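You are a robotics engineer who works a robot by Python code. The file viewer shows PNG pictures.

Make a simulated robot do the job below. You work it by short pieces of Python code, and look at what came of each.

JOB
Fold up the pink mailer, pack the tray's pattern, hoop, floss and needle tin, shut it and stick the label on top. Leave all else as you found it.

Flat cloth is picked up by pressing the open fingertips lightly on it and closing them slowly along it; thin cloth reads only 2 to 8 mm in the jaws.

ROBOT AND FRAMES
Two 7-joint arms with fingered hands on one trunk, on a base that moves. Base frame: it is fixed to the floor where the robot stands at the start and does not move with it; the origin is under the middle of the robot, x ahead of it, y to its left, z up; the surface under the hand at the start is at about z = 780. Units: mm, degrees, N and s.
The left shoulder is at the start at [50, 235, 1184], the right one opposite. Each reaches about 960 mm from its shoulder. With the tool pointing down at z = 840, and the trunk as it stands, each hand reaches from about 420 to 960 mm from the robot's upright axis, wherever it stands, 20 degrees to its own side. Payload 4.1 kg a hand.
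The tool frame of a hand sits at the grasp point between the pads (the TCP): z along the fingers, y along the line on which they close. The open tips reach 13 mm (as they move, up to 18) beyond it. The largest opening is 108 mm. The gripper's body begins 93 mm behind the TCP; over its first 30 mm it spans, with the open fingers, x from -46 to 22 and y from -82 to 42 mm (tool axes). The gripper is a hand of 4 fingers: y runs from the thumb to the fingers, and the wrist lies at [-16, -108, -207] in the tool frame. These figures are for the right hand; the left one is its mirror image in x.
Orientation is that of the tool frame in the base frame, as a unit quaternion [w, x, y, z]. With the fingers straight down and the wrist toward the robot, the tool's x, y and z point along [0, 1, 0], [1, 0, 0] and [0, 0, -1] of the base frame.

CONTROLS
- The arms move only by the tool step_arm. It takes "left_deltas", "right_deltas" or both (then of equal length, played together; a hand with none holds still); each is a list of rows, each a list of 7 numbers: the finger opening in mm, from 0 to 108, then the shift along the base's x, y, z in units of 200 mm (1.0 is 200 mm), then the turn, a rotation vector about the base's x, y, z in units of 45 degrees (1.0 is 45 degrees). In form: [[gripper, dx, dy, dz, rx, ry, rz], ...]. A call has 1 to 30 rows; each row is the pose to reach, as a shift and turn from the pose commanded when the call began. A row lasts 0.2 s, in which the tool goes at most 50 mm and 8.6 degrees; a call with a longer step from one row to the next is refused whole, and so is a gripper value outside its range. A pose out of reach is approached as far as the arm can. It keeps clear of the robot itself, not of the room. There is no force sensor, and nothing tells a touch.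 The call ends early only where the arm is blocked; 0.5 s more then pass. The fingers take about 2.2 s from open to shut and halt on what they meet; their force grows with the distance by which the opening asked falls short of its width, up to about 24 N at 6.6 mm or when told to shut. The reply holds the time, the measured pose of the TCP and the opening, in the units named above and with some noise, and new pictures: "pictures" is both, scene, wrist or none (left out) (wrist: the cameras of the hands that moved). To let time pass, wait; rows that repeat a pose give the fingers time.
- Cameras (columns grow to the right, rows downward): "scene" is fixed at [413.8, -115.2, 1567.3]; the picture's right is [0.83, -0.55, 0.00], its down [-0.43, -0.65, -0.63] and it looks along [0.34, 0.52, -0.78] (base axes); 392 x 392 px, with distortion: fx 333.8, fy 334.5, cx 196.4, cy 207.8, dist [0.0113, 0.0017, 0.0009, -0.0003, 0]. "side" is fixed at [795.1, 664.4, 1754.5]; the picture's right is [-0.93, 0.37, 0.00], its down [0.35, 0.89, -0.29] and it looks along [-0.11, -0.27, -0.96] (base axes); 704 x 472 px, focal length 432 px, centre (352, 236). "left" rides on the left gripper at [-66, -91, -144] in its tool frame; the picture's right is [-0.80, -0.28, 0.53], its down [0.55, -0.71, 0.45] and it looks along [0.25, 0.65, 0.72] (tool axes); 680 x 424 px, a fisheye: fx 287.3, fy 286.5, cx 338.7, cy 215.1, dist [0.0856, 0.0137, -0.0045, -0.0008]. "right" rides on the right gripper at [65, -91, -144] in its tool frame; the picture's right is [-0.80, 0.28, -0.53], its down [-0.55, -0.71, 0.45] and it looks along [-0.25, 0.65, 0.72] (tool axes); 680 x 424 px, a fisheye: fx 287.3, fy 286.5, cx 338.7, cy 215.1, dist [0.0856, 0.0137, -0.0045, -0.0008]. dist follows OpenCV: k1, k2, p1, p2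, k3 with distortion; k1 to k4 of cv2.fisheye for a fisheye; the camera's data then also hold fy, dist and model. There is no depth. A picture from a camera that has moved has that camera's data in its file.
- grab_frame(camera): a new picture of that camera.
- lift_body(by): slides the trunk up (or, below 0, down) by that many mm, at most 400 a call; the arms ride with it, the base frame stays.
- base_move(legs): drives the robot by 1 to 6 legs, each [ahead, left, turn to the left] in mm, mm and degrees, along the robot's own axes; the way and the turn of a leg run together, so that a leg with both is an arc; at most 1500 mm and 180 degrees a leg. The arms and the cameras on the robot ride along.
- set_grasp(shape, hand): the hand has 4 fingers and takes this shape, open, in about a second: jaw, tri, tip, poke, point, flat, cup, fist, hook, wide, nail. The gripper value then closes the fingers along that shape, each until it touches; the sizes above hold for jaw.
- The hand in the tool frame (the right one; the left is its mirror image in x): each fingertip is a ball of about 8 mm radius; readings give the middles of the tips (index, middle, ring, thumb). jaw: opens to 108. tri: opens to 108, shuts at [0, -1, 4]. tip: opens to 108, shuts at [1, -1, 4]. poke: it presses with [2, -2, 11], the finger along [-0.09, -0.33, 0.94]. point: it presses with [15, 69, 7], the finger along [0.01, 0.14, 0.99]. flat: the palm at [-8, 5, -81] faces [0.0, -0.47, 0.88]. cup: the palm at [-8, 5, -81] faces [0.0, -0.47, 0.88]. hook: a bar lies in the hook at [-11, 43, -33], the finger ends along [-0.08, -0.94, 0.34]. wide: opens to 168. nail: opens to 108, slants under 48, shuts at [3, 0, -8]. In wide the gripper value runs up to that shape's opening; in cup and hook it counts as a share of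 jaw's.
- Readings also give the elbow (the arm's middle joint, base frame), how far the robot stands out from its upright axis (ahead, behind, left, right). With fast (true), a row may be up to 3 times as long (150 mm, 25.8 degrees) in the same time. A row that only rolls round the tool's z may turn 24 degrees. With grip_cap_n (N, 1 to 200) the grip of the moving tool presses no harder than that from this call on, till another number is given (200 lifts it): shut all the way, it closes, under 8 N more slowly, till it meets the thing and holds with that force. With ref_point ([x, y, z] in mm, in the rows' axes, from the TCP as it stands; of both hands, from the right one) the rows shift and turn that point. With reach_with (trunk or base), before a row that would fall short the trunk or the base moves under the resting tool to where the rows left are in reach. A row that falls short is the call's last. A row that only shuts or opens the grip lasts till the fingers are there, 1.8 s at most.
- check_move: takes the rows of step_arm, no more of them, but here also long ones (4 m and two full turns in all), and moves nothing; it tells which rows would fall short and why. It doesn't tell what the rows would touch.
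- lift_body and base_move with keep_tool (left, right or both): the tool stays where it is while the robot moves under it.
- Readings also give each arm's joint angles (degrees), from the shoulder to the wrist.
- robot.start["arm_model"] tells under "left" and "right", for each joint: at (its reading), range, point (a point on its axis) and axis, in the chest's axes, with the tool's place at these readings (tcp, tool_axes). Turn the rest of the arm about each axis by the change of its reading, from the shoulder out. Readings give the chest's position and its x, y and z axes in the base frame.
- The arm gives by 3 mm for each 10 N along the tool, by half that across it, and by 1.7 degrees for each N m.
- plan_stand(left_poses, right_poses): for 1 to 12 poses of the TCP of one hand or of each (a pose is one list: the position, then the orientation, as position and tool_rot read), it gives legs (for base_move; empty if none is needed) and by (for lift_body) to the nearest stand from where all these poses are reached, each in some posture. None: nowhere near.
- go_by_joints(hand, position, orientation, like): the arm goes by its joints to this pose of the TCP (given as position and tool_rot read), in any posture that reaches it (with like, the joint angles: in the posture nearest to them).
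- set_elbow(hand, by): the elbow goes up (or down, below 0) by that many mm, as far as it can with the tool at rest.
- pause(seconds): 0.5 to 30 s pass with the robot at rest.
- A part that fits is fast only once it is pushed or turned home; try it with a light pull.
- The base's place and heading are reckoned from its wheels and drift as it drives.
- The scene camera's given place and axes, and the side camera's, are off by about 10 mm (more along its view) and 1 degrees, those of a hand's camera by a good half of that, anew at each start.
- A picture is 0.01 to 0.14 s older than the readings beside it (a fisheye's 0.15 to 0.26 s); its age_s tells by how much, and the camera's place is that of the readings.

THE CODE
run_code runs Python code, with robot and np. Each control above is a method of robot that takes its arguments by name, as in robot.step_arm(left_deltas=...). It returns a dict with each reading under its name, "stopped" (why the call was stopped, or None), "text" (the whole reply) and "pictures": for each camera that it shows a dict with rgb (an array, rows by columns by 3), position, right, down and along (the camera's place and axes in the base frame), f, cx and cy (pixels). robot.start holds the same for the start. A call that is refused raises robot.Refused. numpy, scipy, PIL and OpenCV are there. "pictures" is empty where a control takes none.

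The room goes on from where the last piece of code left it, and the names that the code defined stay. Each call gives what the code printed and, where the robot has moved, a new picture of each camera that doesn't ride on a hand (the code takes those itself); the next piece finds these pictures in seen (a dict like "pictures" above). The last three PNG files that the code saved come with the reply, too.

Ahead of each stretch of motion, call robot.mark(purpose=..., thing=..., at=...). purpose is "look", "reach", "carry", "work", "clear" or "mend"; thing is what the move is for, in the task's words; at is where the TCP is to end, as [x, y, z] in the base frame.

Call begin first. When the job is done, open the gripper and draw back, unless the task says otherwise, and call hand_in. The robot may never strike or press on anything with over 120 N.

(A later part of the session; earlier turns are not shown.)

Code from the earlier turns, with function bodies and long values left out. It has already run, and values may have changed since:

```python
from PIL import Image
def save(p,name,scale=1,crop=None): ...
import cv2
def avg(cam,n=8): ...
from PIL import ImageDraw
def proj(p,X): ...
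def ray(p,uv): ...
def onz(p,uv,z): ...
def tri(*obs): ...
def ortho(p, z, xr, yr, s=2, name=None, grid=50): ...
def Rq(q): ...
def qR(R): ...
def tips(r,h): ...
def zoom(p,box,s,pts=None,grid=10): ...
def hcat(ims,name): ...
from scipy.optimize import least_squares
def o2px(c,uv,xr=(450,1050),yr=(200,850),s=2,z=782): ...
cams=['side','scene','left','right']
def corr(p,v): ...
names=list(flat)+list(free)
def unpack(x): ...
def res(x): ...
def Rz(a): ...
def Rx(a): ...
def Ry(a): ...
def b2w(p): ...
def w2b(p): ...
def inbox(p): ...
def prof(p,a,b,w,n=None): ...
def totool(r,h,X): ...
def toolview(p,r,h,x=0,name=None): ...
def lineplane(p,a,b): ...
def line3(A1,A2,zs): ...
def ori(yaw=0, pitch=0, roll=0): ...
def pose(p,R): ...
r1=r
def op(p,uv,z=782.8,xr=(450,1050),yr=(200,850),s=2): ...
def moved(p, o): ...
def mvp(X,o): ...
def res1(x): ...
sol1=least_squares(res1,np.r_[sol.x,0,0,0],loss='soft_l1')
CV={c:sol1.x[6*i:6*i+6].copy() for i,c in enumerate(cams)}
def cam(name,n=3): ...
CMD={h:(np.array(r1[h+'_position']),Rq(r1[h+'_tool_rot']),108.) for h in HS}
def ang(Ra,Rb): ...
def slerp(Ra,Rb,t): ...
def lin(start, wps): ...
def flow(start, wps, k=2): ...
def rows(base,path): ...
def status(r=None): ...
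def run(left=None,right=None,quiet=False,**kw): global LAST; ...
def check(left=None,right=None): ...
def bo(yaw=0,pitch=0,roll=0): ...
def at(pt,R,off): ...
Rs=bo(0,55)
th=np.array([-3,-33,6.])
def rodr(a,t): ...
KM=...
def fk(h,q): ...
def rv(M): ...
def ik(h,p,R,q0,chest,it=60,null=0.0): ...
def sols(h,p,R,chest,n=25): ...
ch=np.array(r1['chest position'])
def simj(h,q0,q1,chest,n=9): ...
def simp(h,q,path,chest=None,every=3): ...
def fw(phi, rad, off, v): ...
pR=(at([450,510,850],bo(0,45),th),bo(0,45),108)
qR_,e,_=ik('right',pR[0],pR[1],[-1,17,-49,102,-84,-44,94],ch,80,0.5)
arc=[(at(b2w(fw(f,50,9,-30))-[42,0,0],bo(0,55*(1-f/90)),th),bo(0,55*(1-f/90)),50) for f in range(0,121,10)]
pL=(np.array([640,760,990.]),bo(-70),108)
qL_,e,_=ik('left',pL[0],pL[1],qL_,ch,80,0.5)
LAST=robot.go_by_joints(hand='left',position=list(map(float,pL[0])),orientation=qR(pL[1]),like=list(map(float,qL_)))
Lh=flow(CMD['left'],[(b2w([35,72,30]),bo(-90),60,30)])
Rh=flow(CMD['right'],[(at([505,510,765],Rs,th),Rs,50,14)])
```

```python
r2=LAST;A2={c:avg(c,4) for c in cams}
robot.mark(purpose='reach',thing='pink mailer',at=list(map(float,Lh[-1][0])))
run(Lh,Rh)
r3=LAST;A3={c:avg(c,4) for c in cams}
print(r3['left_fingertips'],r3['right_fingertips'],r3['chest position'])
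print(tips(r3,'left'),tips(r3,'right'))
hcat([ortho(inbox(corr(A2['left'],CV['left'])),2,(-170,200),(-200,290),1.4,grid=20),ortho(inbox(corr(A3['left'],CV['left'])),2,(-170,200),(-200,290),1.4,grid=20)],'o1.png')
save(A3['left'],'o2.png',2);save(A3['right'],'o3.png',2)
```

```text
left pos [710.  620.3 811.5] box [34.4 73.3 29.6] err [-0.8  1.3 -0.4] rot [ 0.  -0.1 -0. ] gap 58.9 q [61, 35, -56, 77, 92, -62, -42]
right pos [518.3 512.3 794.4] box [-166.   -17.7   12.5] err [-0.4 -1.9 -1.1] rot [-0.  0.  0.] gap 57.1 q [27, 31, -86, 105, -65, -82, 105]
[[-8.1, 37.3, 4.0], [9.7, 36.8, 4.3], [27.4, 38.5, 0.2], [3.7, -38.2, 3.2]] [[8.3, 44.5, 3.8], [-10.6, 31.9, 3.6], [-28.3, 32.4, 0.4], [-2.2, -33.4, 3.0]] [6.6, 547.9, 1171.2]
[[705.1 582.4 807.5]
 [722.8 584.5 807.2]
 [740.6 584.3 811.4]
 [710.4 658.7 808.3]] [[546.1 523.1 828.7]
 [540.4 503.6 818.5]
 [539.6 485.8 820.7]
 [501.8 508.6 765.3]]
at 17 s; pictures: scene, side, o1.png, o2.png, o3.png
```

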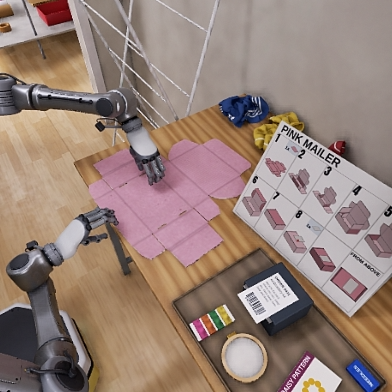

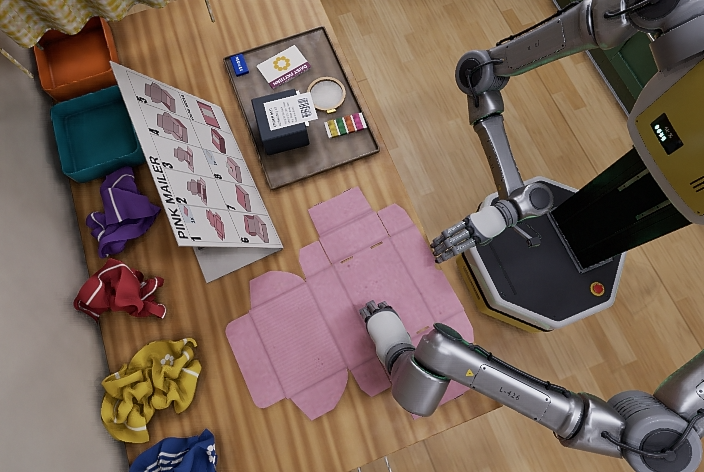

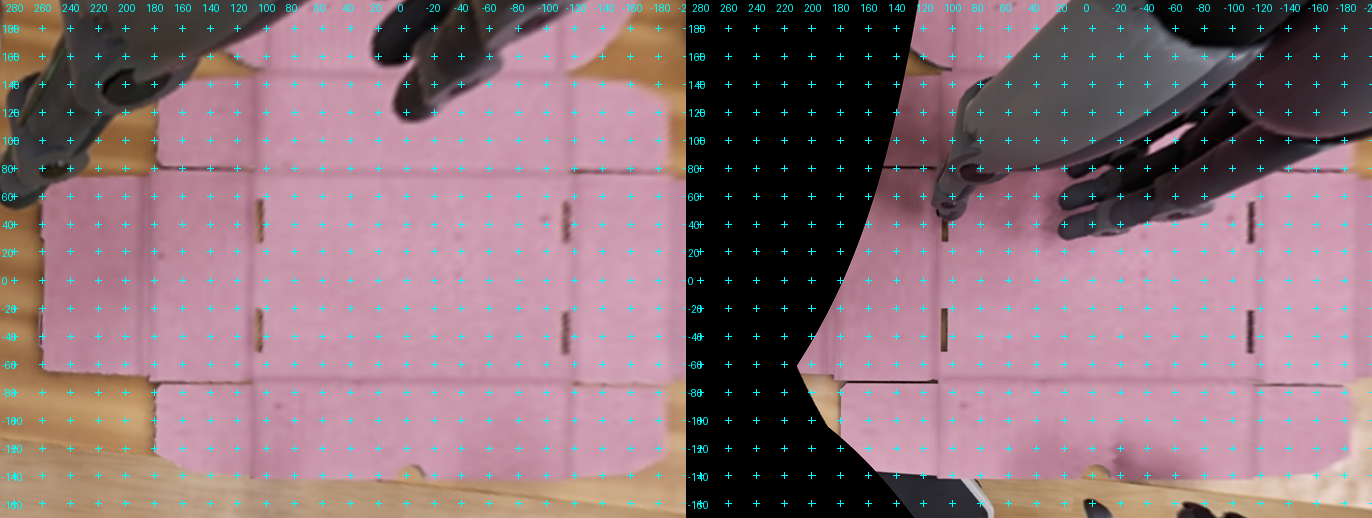

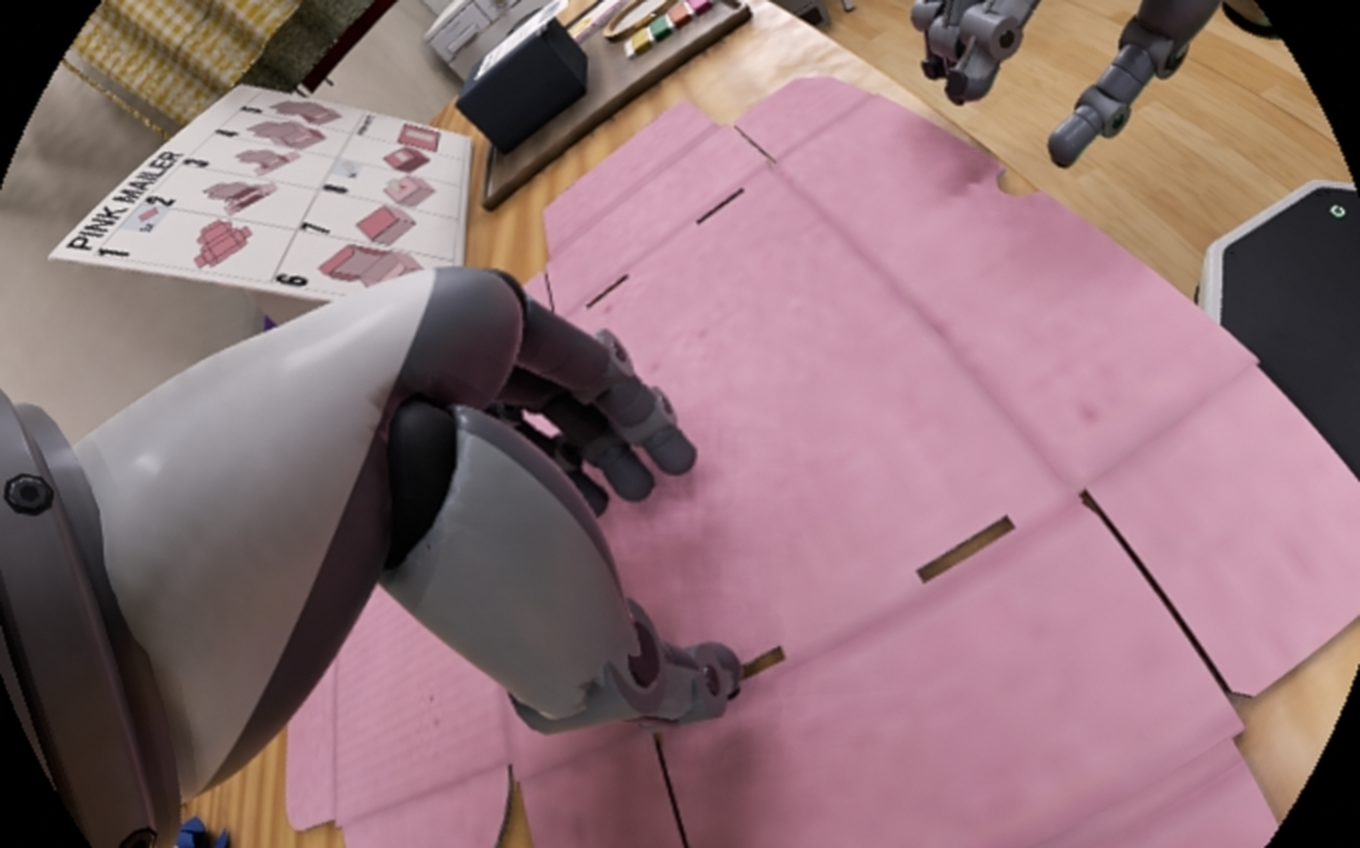

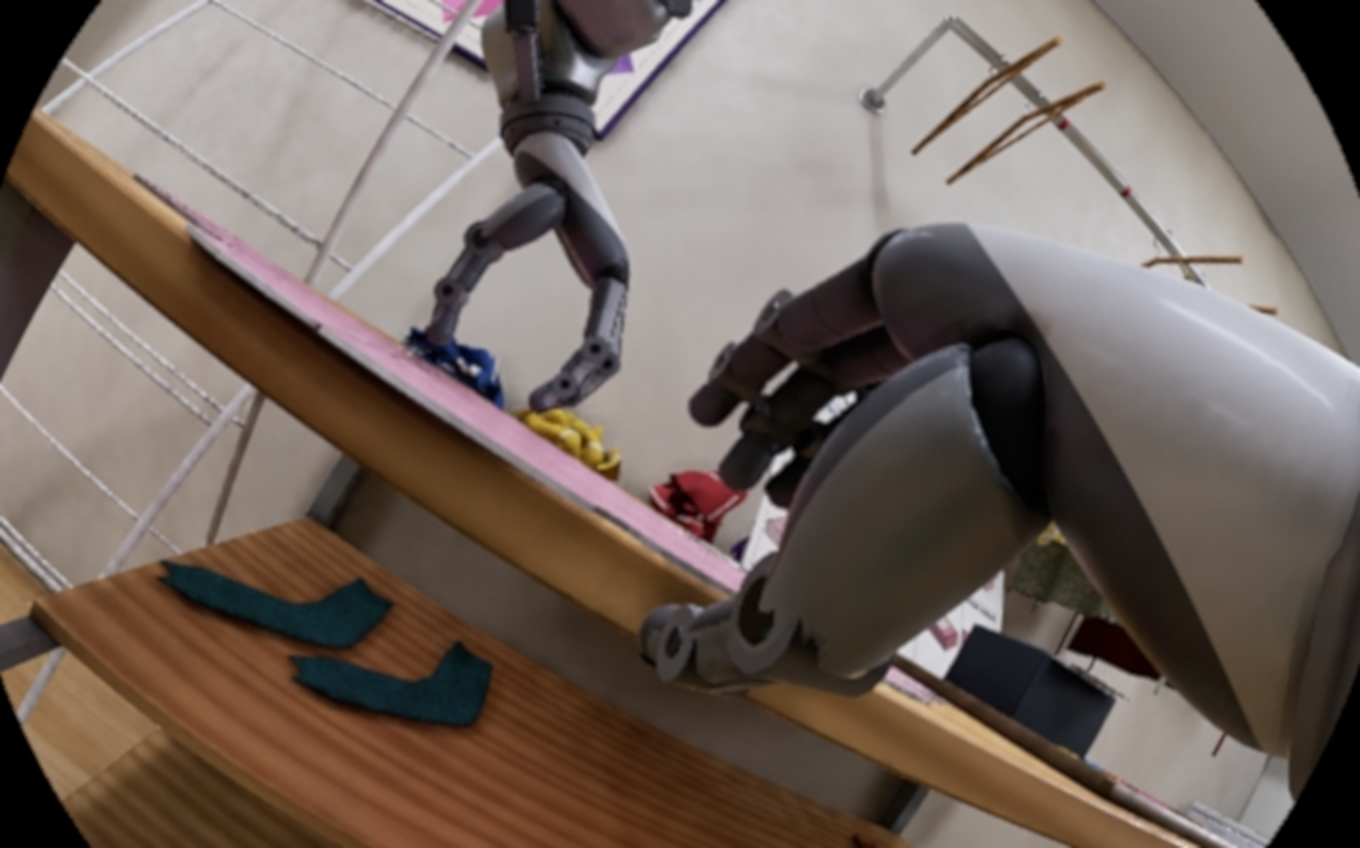

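```python
def opb(p,uv,xr,yr,s,z=2): return proj(inbox(p),np.array([xr[1]-uv[1]/s,yr[1]-uv[0]/s,z]))
extra=[]
for Ai,d in((A2,dict(sLB=(260,221),sLF=(259,330),sRB=(566,222),sRF=(566,333),notch=(413,465),iLnear=(43,371))),(A3,dict(sLF=(258,330),sRB=(564,222),sRF=(564,332),notch=(412,465)))):
    for n,uv in d.items(): extra.append((Ai['left'],'left',n,opb(corr(Ai['left'],CV['left']),uv,(-170,200),(-200,290),1.4)))
extra.append((A3['right'],'right','iLnear',np.array([135,175])/2))
TL3,TR3=tips(r3,'left'),tips(r3,'right')
kn=[(A3['left'],'left',TR3[3],(532.5,74)),(A3['left'],'left',TL3[0],(338,227)),(A3['left'],'left',TL3[1],(316,240)),(A3['right'],'right',TL3[0],(272,199.5))]
def res2(x):
    o=x[-3:];r=list(res1(x));Cc,zt,X=unpack(x[:-3])
    for p,c,n,uv in extra:
        i=cams.index(c); r+=list((proj(corr(p,x[6*i:6*i+6]),mvp(X[n],o))-uv)/1.0)
    for p,c,Xk,uv in kn:
        i=cams.index(c); r+=list((proj(corr(p,x[6*i:6*i+6]),Xk)-uv)/1.5)
    return np.array(r)
sol2=least_squares(res2,sol1.x,loss='soft_l1')
Cc,zt,X=unpack(sol2.x[:-3]);odo=sol2.x[-3:]
print(sol2.cost,zt,np.round(odo,2).tolist(),np.round(sol2.x[:24].reshape(4,6),2).tolist());print(res2(sol2.x)[len(res1(sol2.x)):])
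CV={c:sol2.x[6*i:6*i+6].copy() for i,c in enumerate(cams)}
FIX={c:moved(Cc[c],odo) for c in('side','scene')}
S={n:mvp(X[n],odo) for n in names}
cen=np.mean([S[n] for n in('sRB','sRF','sLB','sLF')],0); d=S['iLfar']+S['iLnear']-S['iRfar']-S['iRnear']
BOX=dict(o=np.r_[cen[:2],zt-2],a=np.degrees(np.arctan2(-d[0],d[1])));print(BOX)
def level(p,name=None,yaw=None,pit=None,f=500,size=(1300,900),target=None):
    # re-render a (fisheye) picture as an upright pinhole view
    a=p['along'] if target is None else np.asarray(target,float)-p['position']
    a=a/np.linalg.norm(a);r_=np.cross(a,[0,0,1]);r_/=np.linalg.norm(r_);d=np.cross(a,r_)
    U,V=np.meshgrid(np.arange(size[0])-size[0]/2,np.arange(size[1])-size[1]/2)
    D=a*f+U[...,None]*r_+V[...,None]*d
    uv=proj(p,p['position']+D).astype(np.float32)
    q=dict(position=p['position'],right=r_,down=d,along=a,f=f,cx=size[0]/2,cy=size[1]/2,rgb=cv2.remap(p['rgb'],uv[...,0],uv[...,1],cv2.INTER_CUBIC))
    if name: Image.fromarray(q['rgb']).save(name)
    return q
q=level(corr(A3['right'],CV['right']),'o1.png',f=1100,target=b2w([0,90,90]))
pl=corr(A3['left'],CV['left']);print('edge',onz(pl,(545,107),782),onz(pl,(425,35),782), corr(A3['right'],CV['right'])['position'])
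```

```text
52.42181430955975 783.1016867146882 [4.86, 1.01, -0.17] [[3.76, -3.28, -5.86, -0.18, -0.64, 0.08], [9.49, -6.42, -5.56, 0.64, -0.53, 1.01], [-0.74, -1.29, 5.26, -0.32, -0.29, -0.24], [-4.78, 7.08, 9.96, -0.09, 0.31, -0.27]]
[ 0.7  1.3  0.8  0.7  0.3  0.6 -0.2  0.8  0.4  0.8  0.2 -0.2  0.6 -0.3  0.5  0.2 -0.   0.4  0.   0.9 -0.2 -0.8 -0.1 -0.1  0.4 -0.3  2.1  0.4 -1.   0.4]
{'o': array([683.4, 542.6, 781.1]), 'a': np.float64(5.093232213576569)}
edge [531.3 562.4 782. ] [546.  377.5 782. ] [354.6 562.5 795.8]
at 17 s; pictures: o1.png
```

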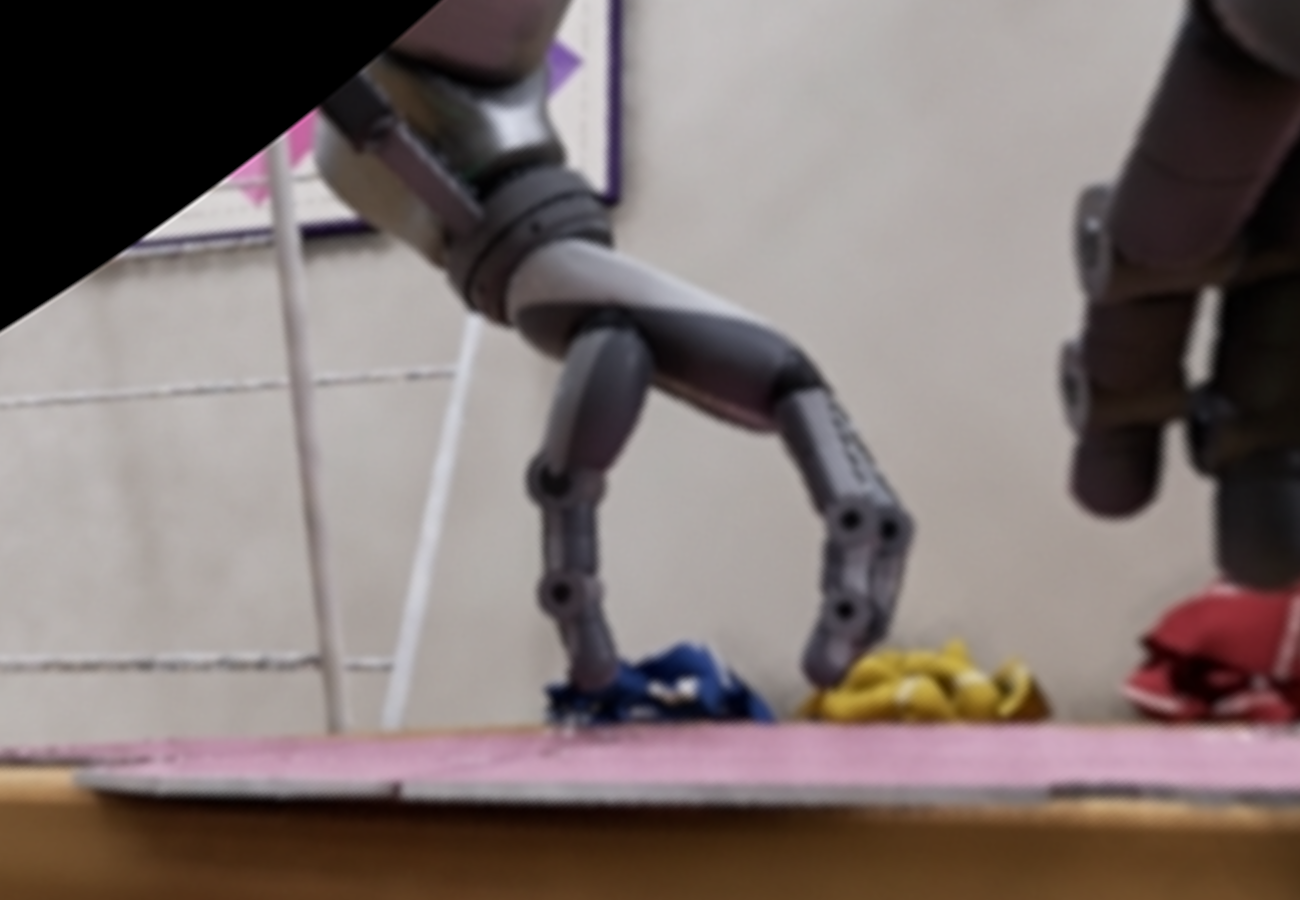

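```python
th=np.array([-2.2,-33.4,3.]);Rs=bo(0,55)
pl_=b2w([35,64,0]);pl_[2]=793.5
robot.mark(purpose='reach',thing='pink mailer floor panel',at=list(map(float,pl_)))
run(lin(CMD['left'],[(pl_+[0,0,5],bo(-90),60,8),(pl_,None,None,2.5)]),lin(CMD['right'],[(at([522,510,757],Rs,th),Rs,50,7)]))
print(LAST['left_fingertips'],LAST['right_fingertips'])
level(cam('right'),'o1.png',f=1100,target=b2w([0,60,60]))
```

```text
left pos [711.7 609.9 796.5] box [34.2 64.6 15.4] err [-0.9  0.5  3. ] rot [-0.1 -0.1 -0. ] gap 58.5 q [60, 33, -57, 74, 91, -61, -43]
right pos [537.6 513.6 785.9] box [-147.8  -15.9    4.8] err [-0.8 -0.1 -0.2] rot [-0.   0.  -0.1] gap 50.3 q [28, 31, -85, 102, -64, -80, 107]
[[-7.2, 36.3, 3.9], [9.7, 36.8, 4.3], [27.4, 38.5, 0.2], [3.7, -38.2, 3.2]] [[9.2, 33.6, 3.8], [-10.0, 32.4, 3.7], [-28.3, 32.4, 0.4], [-2.2, -33.4, 3.0]]
at 18 s; pictures: scene, side, o1.png
```

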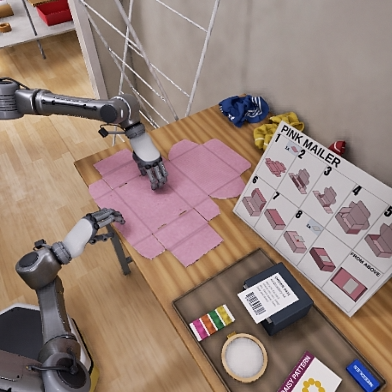

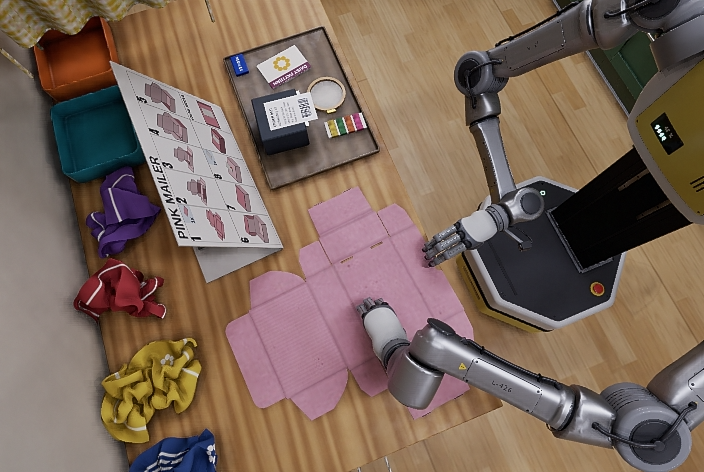

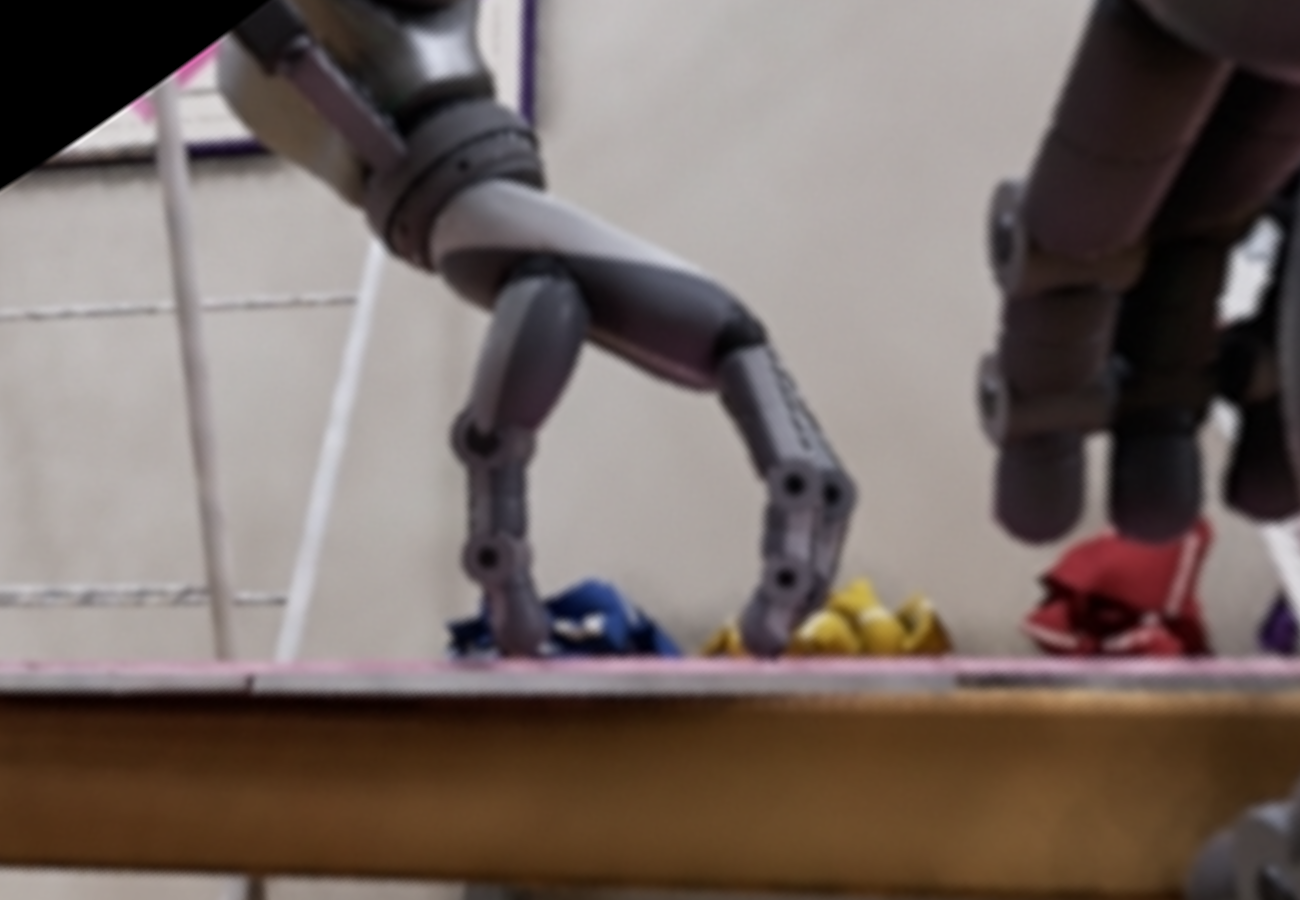

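```python
tgt=CMD['left'][0]+[-44,0,0.8]
robot.mark(purpose='work',thing='pink mailer: slide to the table edge',at=list(map(float,tgt)))
run(lin(CMD['left'],[(tgt,None,None,8)]))
BOX['o'][0]-=44;BOX['o'][2]=781.6
pl=cam('left');ortho(inbox(pl),2.3,(-170,200),(-200,290),2,'o1.png',grid=20)
save(cam('right'),'o2.png',2)
```

```text
left pos [670.4 609.7 795.9] box [-7.  68.  14.8] err [1.8 0.3 1.6] rot [-0.2 -0.1  0.1] gap 59.7 q [57, 38, -59, 88, 88, -58, -35]
right pos [537.7 513.6 785.9] box [-147.7  -15.9    4.8] err [-0.7 -0.1 -0.2] rot [-0.   0.  -0.1] gap 50.3 q [28, 31, -85, 102, -64, -80, 107]
at 20 s; pictures: scene, side, o1.png, o2.png
```

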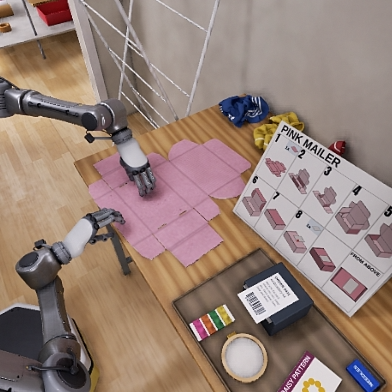

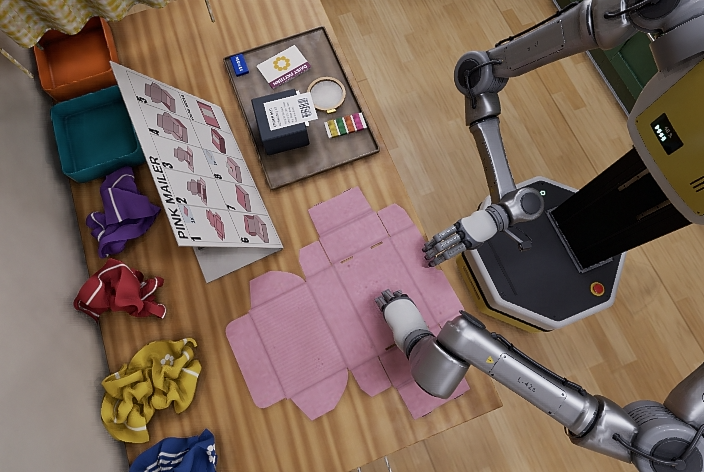

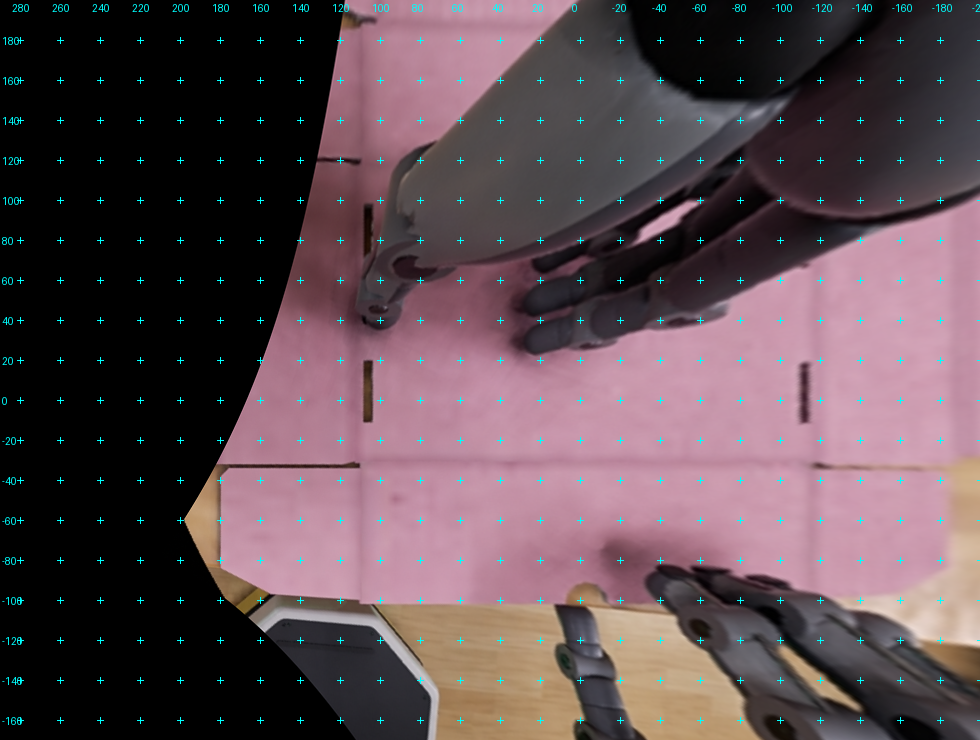

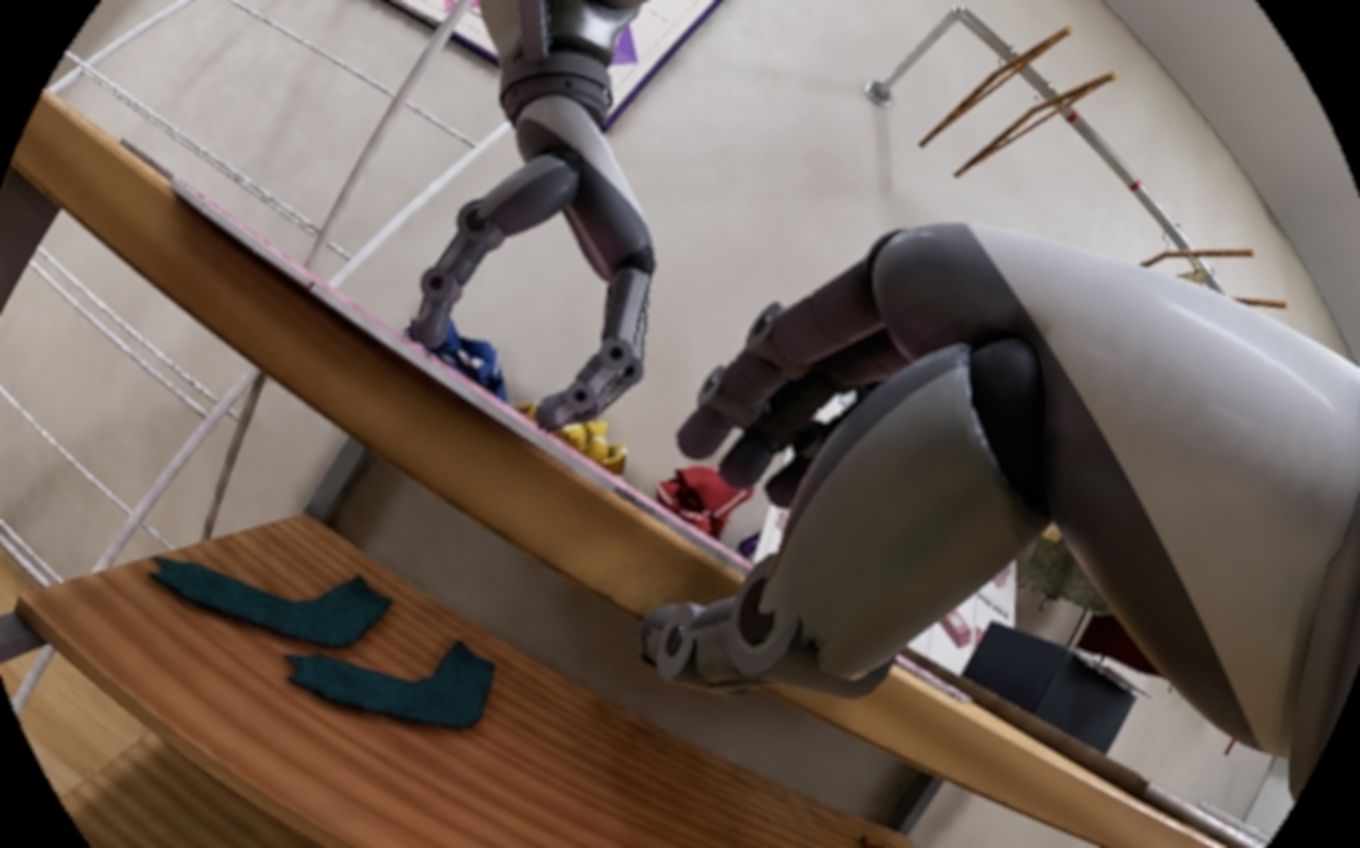

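```python
BOX['o'][0]+=44
pl_=b2w([38,64,0]);pl_[2]=794.3
tp=np.array([531.,633,762])
robot.mark(purpose='mend',thing='pink mailer front wall',at=list(map(float,at(tp,Rs,th))))
Lp=flow(CMD['left'],[(CMD['left'][0]+[8,0,9],None,None,8),(pl_+[-6,0,9],None,None,15),(pl_+[0,0,4],None,None,6),(pl_,None,None,2)],1)
Rp=flow(CMD['right'],[(at([520,620,760],Rs,th),Rs,50,30),(at(tp-[5,0,0],Rs,th),Rs,50,10),(at(tp,Rs,th),Rs,50,2.5)],1)
check(Lp,Rp)
run(Lp,Rp)
print(tips(LAST,'right'))
pl=cam('left');hcat([ortho(pl,781.5,(480,620),(560,780),4,grid=20)],'o1.png');save(pl,'o3.png',2)
save(cam('right'),'o2.png',2)
```

```text
9 rows: every row is in reach
left fingertips at the last pose, as now bent (base frame): [[710.0, 571.0, 790.0], [729.0, 573.0, 790.0], [746.0, 574.0, 794.0], [716.0, 648.0, 791.0]]
right fingertips at the last pose, as now bent (base frame): [[569.0, 648.0, 816.0], [570.0, 629.0, 816.0], [569.0, 612.0, 818.0], [531.0, 632.0, 762.0]]
left pos [715.3 610.4 795.7] box [37.8 64.7 14.1] err [-0.3  0.7  1.4] rot [-0.2 -0.1 -0. ] gap 59.7 q [61, 32, -57, 73, 92, -61, -44]
right pos [548.  635.9 790.6] box [-126.6  105.     9. ] err [ 0.6 -0.8 -0.5] rot [-0.   0.  -0.1] gap 51.2 q [32, 13, -85, 90, -61, -83, 102]
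[[569.5 647.  815.9]
 [570.4 627.8 815. ]
 [569.3 609.4 816.9]
 [531.4 631.5 760.9]]
at 22 s; pictures: scene, side, o1.png, o3.png, o2.png
```

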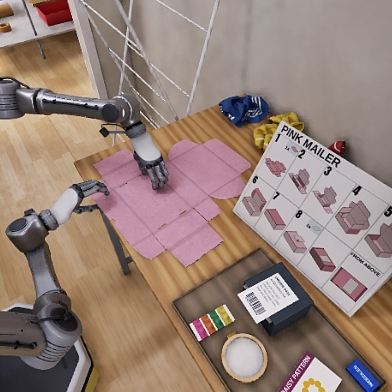

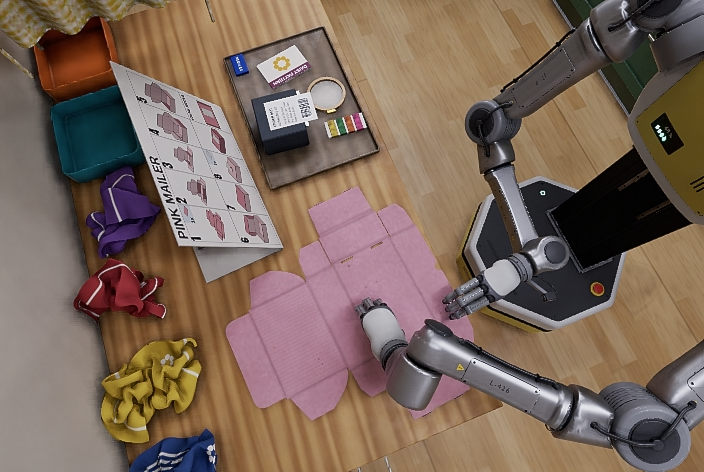

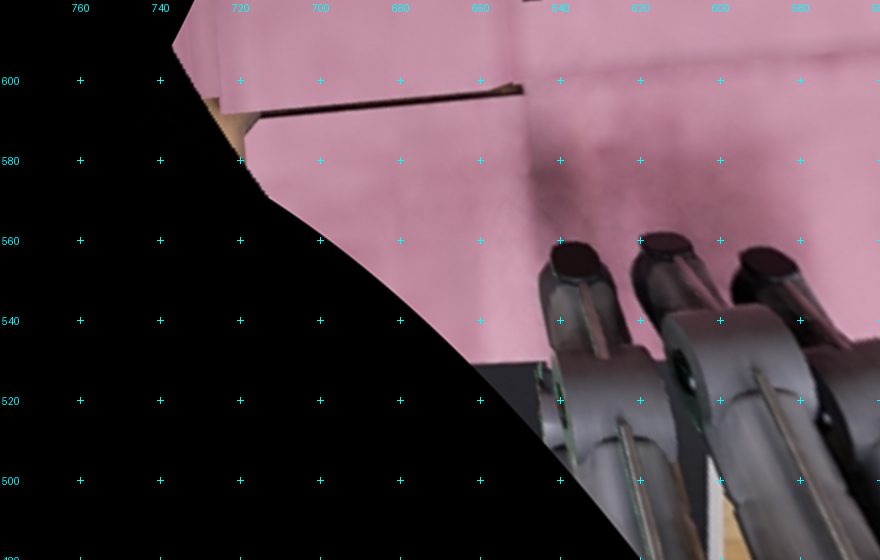

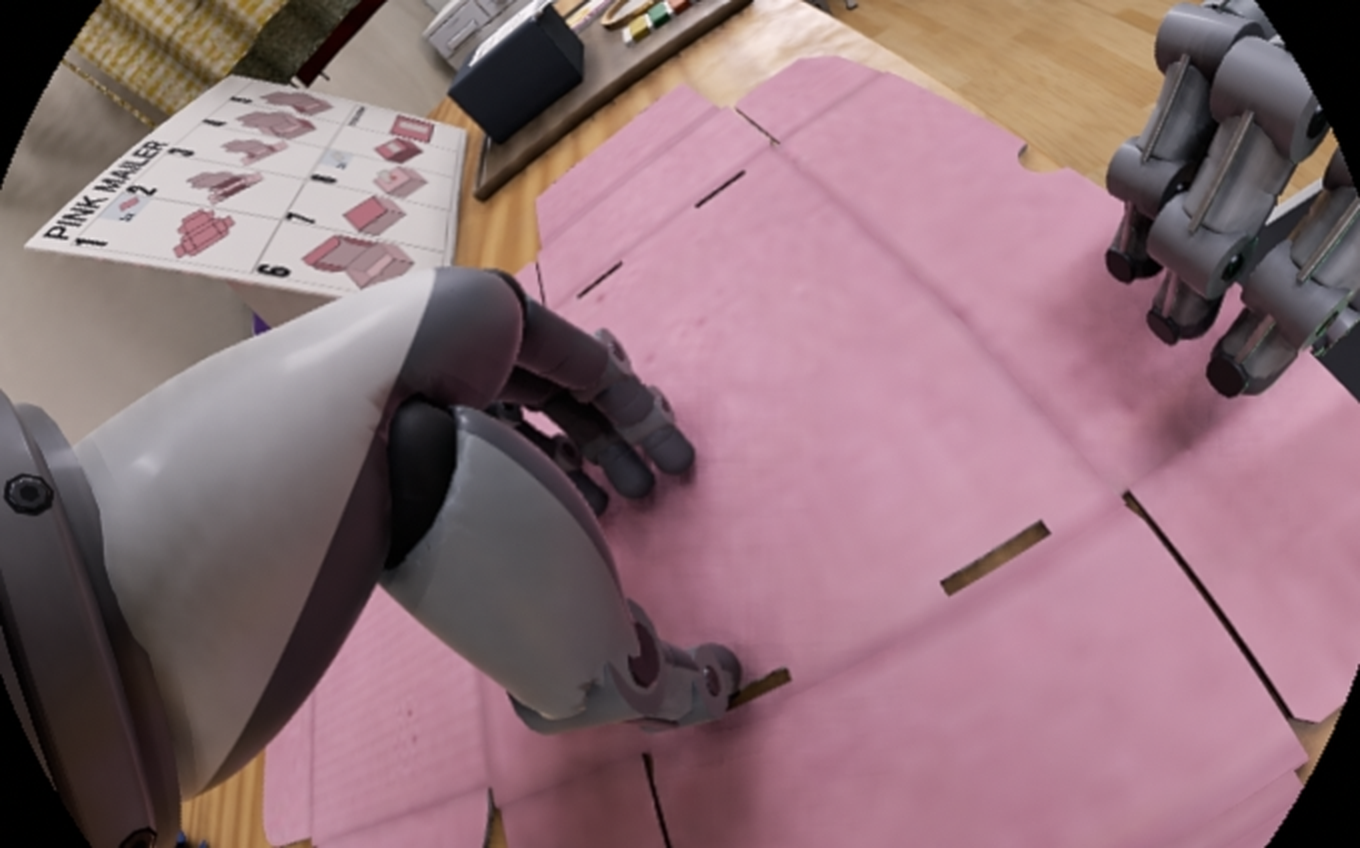

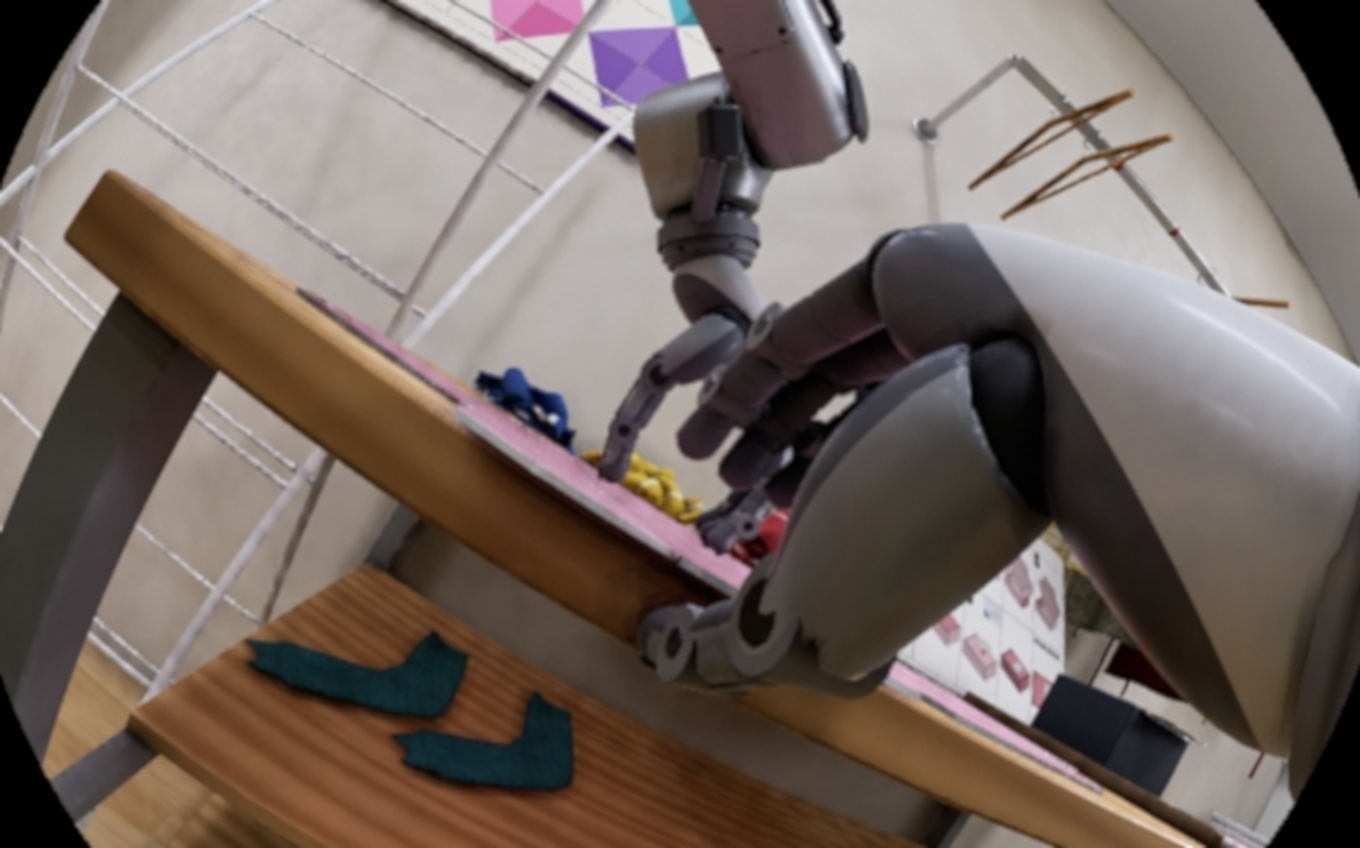

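```python
def fwp(f,v,rad=53,g=50,pit=None,sp=12):
    R=bo(0,55*(1-f/90) if pit is None else pit);return (at(b2w(fw(f,rad,9.5,v)),R,th),R,g,sp)
w=[(at([531.5,633,772],Rs,th),Rs,50,6),(at([531.5,633,784],Rs,th),Rs,50,4),(at([533,633,788.5],Rs,th),Rs,50,5),(at([537,633,793],Rs,th),Rs,50,6),fwp(27,100,57,pit=50),fwp(38,92,55,pit=43)]
robot.mark(purpose='work',thing='pink mailer: fold up the front wall',at=list(map(float,w[-1][0])))
run(None,lin(CMD['right'],w))
save(cam('left'),'o1.png',2);save(cam('right'),'o2.png',2)
```

```text
left pos [716.9 609.8 799.9] box [39.3 64.  18.3] err [1.3 0.1 5.6] rot [-1.1 -0.1  0.3] gap 59.5 q [61, 32, -57, 73, 93, -61, -44]
right pos [572.9 627.8 834.7] box [-102.5   94.7   53.1] err [-1.7  0.4  0.8] rot [ 0.  -0.2  0.1] gap 50.5 q [35, 14, -77, 101, -44, -82, 87]
at 25 s; pictures: scene, side, o1.png, o2.png
```

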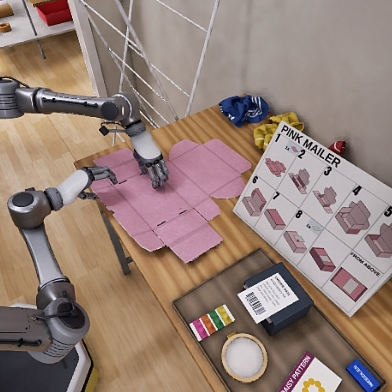

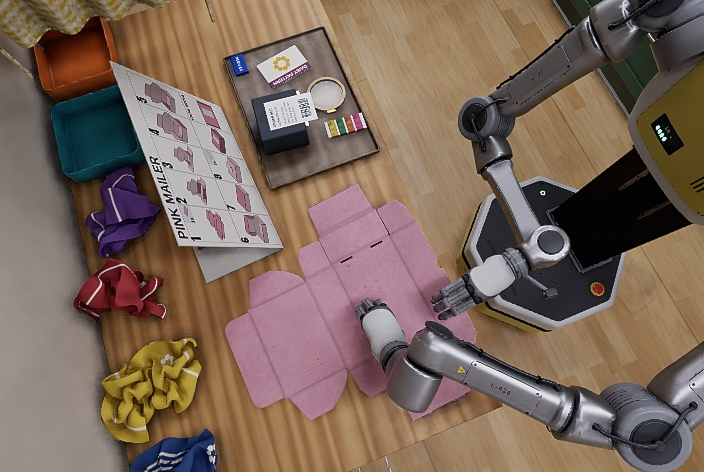

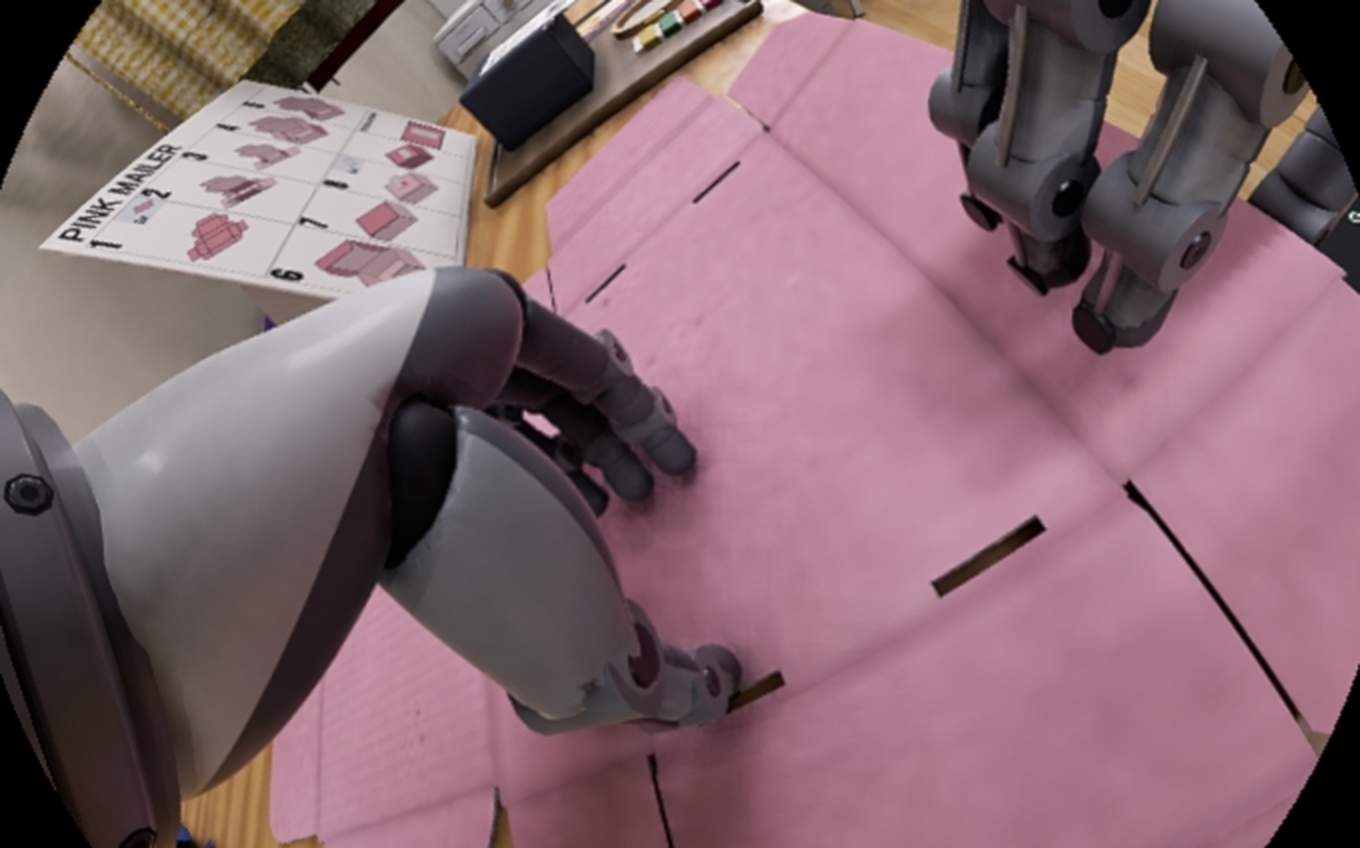

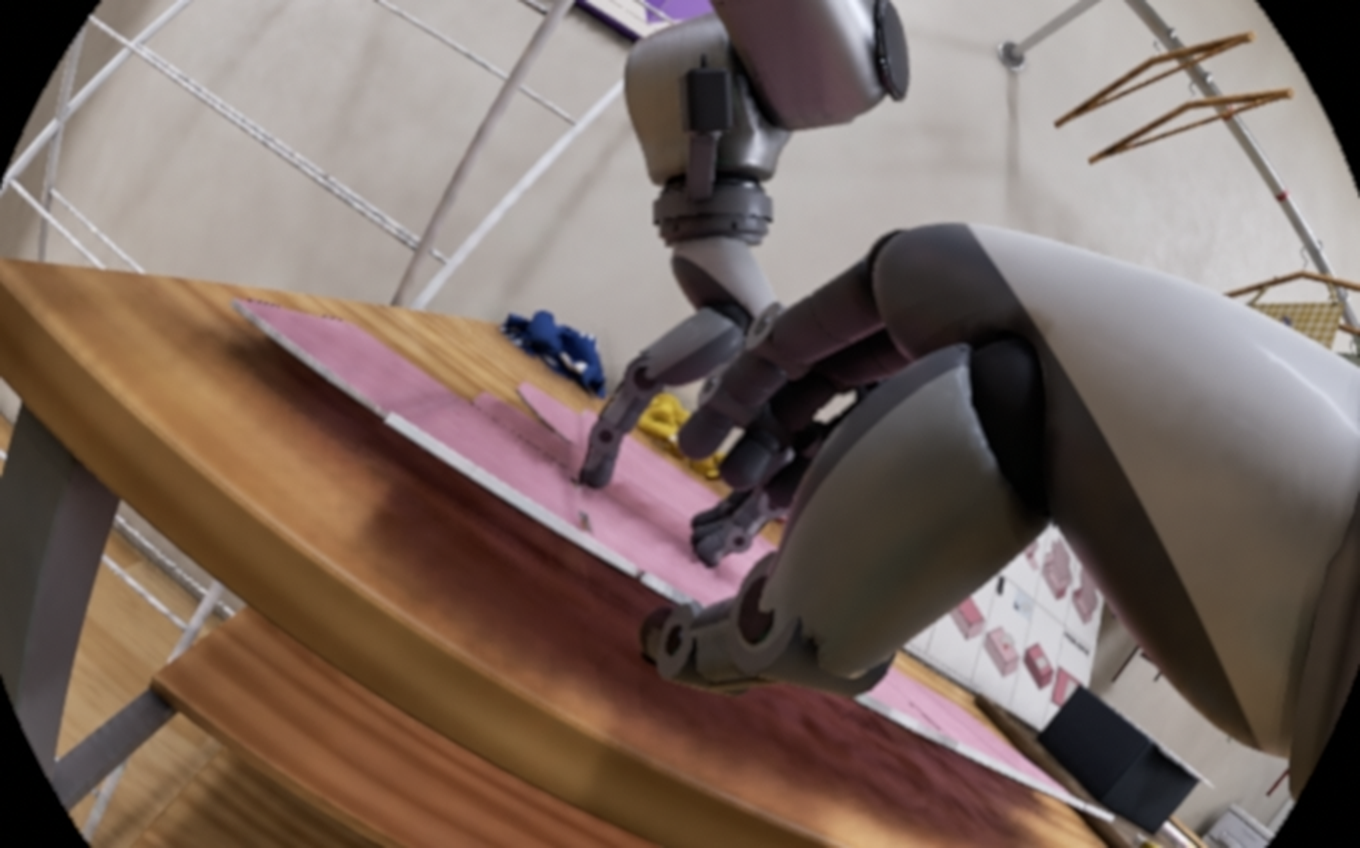

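```python
w=[fwp(50,68,57,sp=27),fwp(62,36,57,sp=36),fwp(74,0,57,sp=40),fwp(86,-35,57,sp=40),fwp(98,-55,57,sp=25),fwp(108,-55,57,pit=-8),fwp(118,-55,57,pit=-12,sp=6)]
robot.mark(purpose='work',thing='pink mailer: fold up the front wall',at=list(map(float,w[-1][0])))
pa=lin(CMD['right'],w);check(None,pa)
run(None,pa)
def panels(B):
    # B: dict of fold angles -> outlines in the box frame (middle of the board)
    g=lambda k:np.radians(B.get(k,0));out={}
    def hinge(o,a,t): 
        R=rodr(np.array(a,float),t);o=np.array(o,float);return lambda P_:(np.asarray(P_,float)-o)@R.T+o
    z=1.2
    def poly(pts): return np.array([[x,y,z] for x,y in pts],float)
    out['floor']=poly([(-74,-115),(74,-115),(74,115),(-74,115)])
    F=hinge([-74,0,z],[0,1,0],g('F'));K=hinge([74,0,z],[0,-1,0],g('B'));Ld=hinge([145,0,z],[0,-1,0],g('lid'));T=hinge([289,0,z],[0,-1,0],g('tuck'))
    out['F']=F(poly([(-74,-112.7),(-145,-112.7),(-145,112.7),(-74,112.7)]));out['B']=K(poly([(74,-112.7),(145,-112.7),(145,112.7),(74,112.7)]))
    out['lid']=K(Ld(poly([(145,-104.5),(289,-104.5),(289,104.5),(145,104.5)])))
    out['tuck']=K(Ld(T(poly([(289,-100),(340,-100),(355,-85),(355,85),(340,100),(289,100)]))))
    for s,n in((1,'L'),(-1,'R')):
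        E=lambda k:hinge([0,s*112.7,z],[s,0,0],g(k))
        out['eF'+n]=F(E('eF'+n)(poly([(-77,s*112.7),(-77,s*183),(-128,s*183),(-140,s*160),(-143,s*112.7)])))
        out['eB'+n]=K(E('eB'+n)(poly([(77,s*112.7),(77,s*183),(128,s*183),(140,s*160),(143,s*112.7)])))
        out['d'+n]=K(Ld(hinge([0,s*104.5,z],[s,0,0],g('d'+n))(poly([(147,s*104.5),(155,s*124),(178,s*148),(210,s*167),(260,s*167),(283,s*104.5)]))))
        O=hinge([0,s*115,z],[s,0,0],g('o'+n));S1=hinge([0,s*187,z],[s,0,0],g('i'+n)/2);S2=hinge([0,s*193.5,z],[s,0,0],g('i'+n)/2)
        out['o'+n]=O(poly([(-74,s*115),(-74,s*187),(74,s*187),(74,s*115)]))
        out['i'+n]=O(S1(S2(poly([(-71,s*193.5),(-68,s*263),(68,s*263),(71,s*193.5)]))))
    return out
def over(p,B,box=None,s=2,keys=None,pts=None):
    box=box or (0,0,p['rgb'].shape[1],p['rgb'].shape[0])
    im=zoom(p,box,s,pts,grid=20);d=ImageDraw.Draw(im)
    for k,P_ in panels(B).items():
        if keys and k not in keys: continue
        P_=b2w(P_);Q=np.concatenate([np.linspace(a,b,12) for a,b in zip(P_,np.roll(P_,-1,0))])
        if ((Q-p['position'])@p['along']).min()<0: continue
        d.line([tuple(x) for x in (proj(p,Q)-box[:2])*s],fill=(0,255,0))
    return im
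B=dict(F=118)
hcat([over(cam('side'),B,(280,170,500,430),3.2),over(cam('scene'),B,(70,120,240,280),4)],'o1.png');over(cam('left'),B).save('o2.png');over(cam('right'),B).save('o3.png')
```

```text
10 rows: every row is in reach
right fingertips at the last pose, as now bent (base frame): [[696.0, 500.0, 823.0], [698.0, 481.0, 823.0], [700.0, 464.0, 827.0], [633.0, 482.0, 837.0]]
left pos [718.3 610.5 797. ] box [40.8 64.6 15.4] err [2.7 0.8 2.7] rot [-0.3 -0.   0.1] gap 58.2 q [61, 32, -57, 73, 92, -61, -44]
right pos [664.7 489.5 832.9] box [-23.3 -51.2  51.3] err [-1.1  1.5 -0.5] rot [-0.  -0.1 -0.1] gap 49.8 q [48, 23, -46, 98, 31, -94, 55]
at 27 s; pictures: scene, side, o1.png, o2.png, o3.png
```

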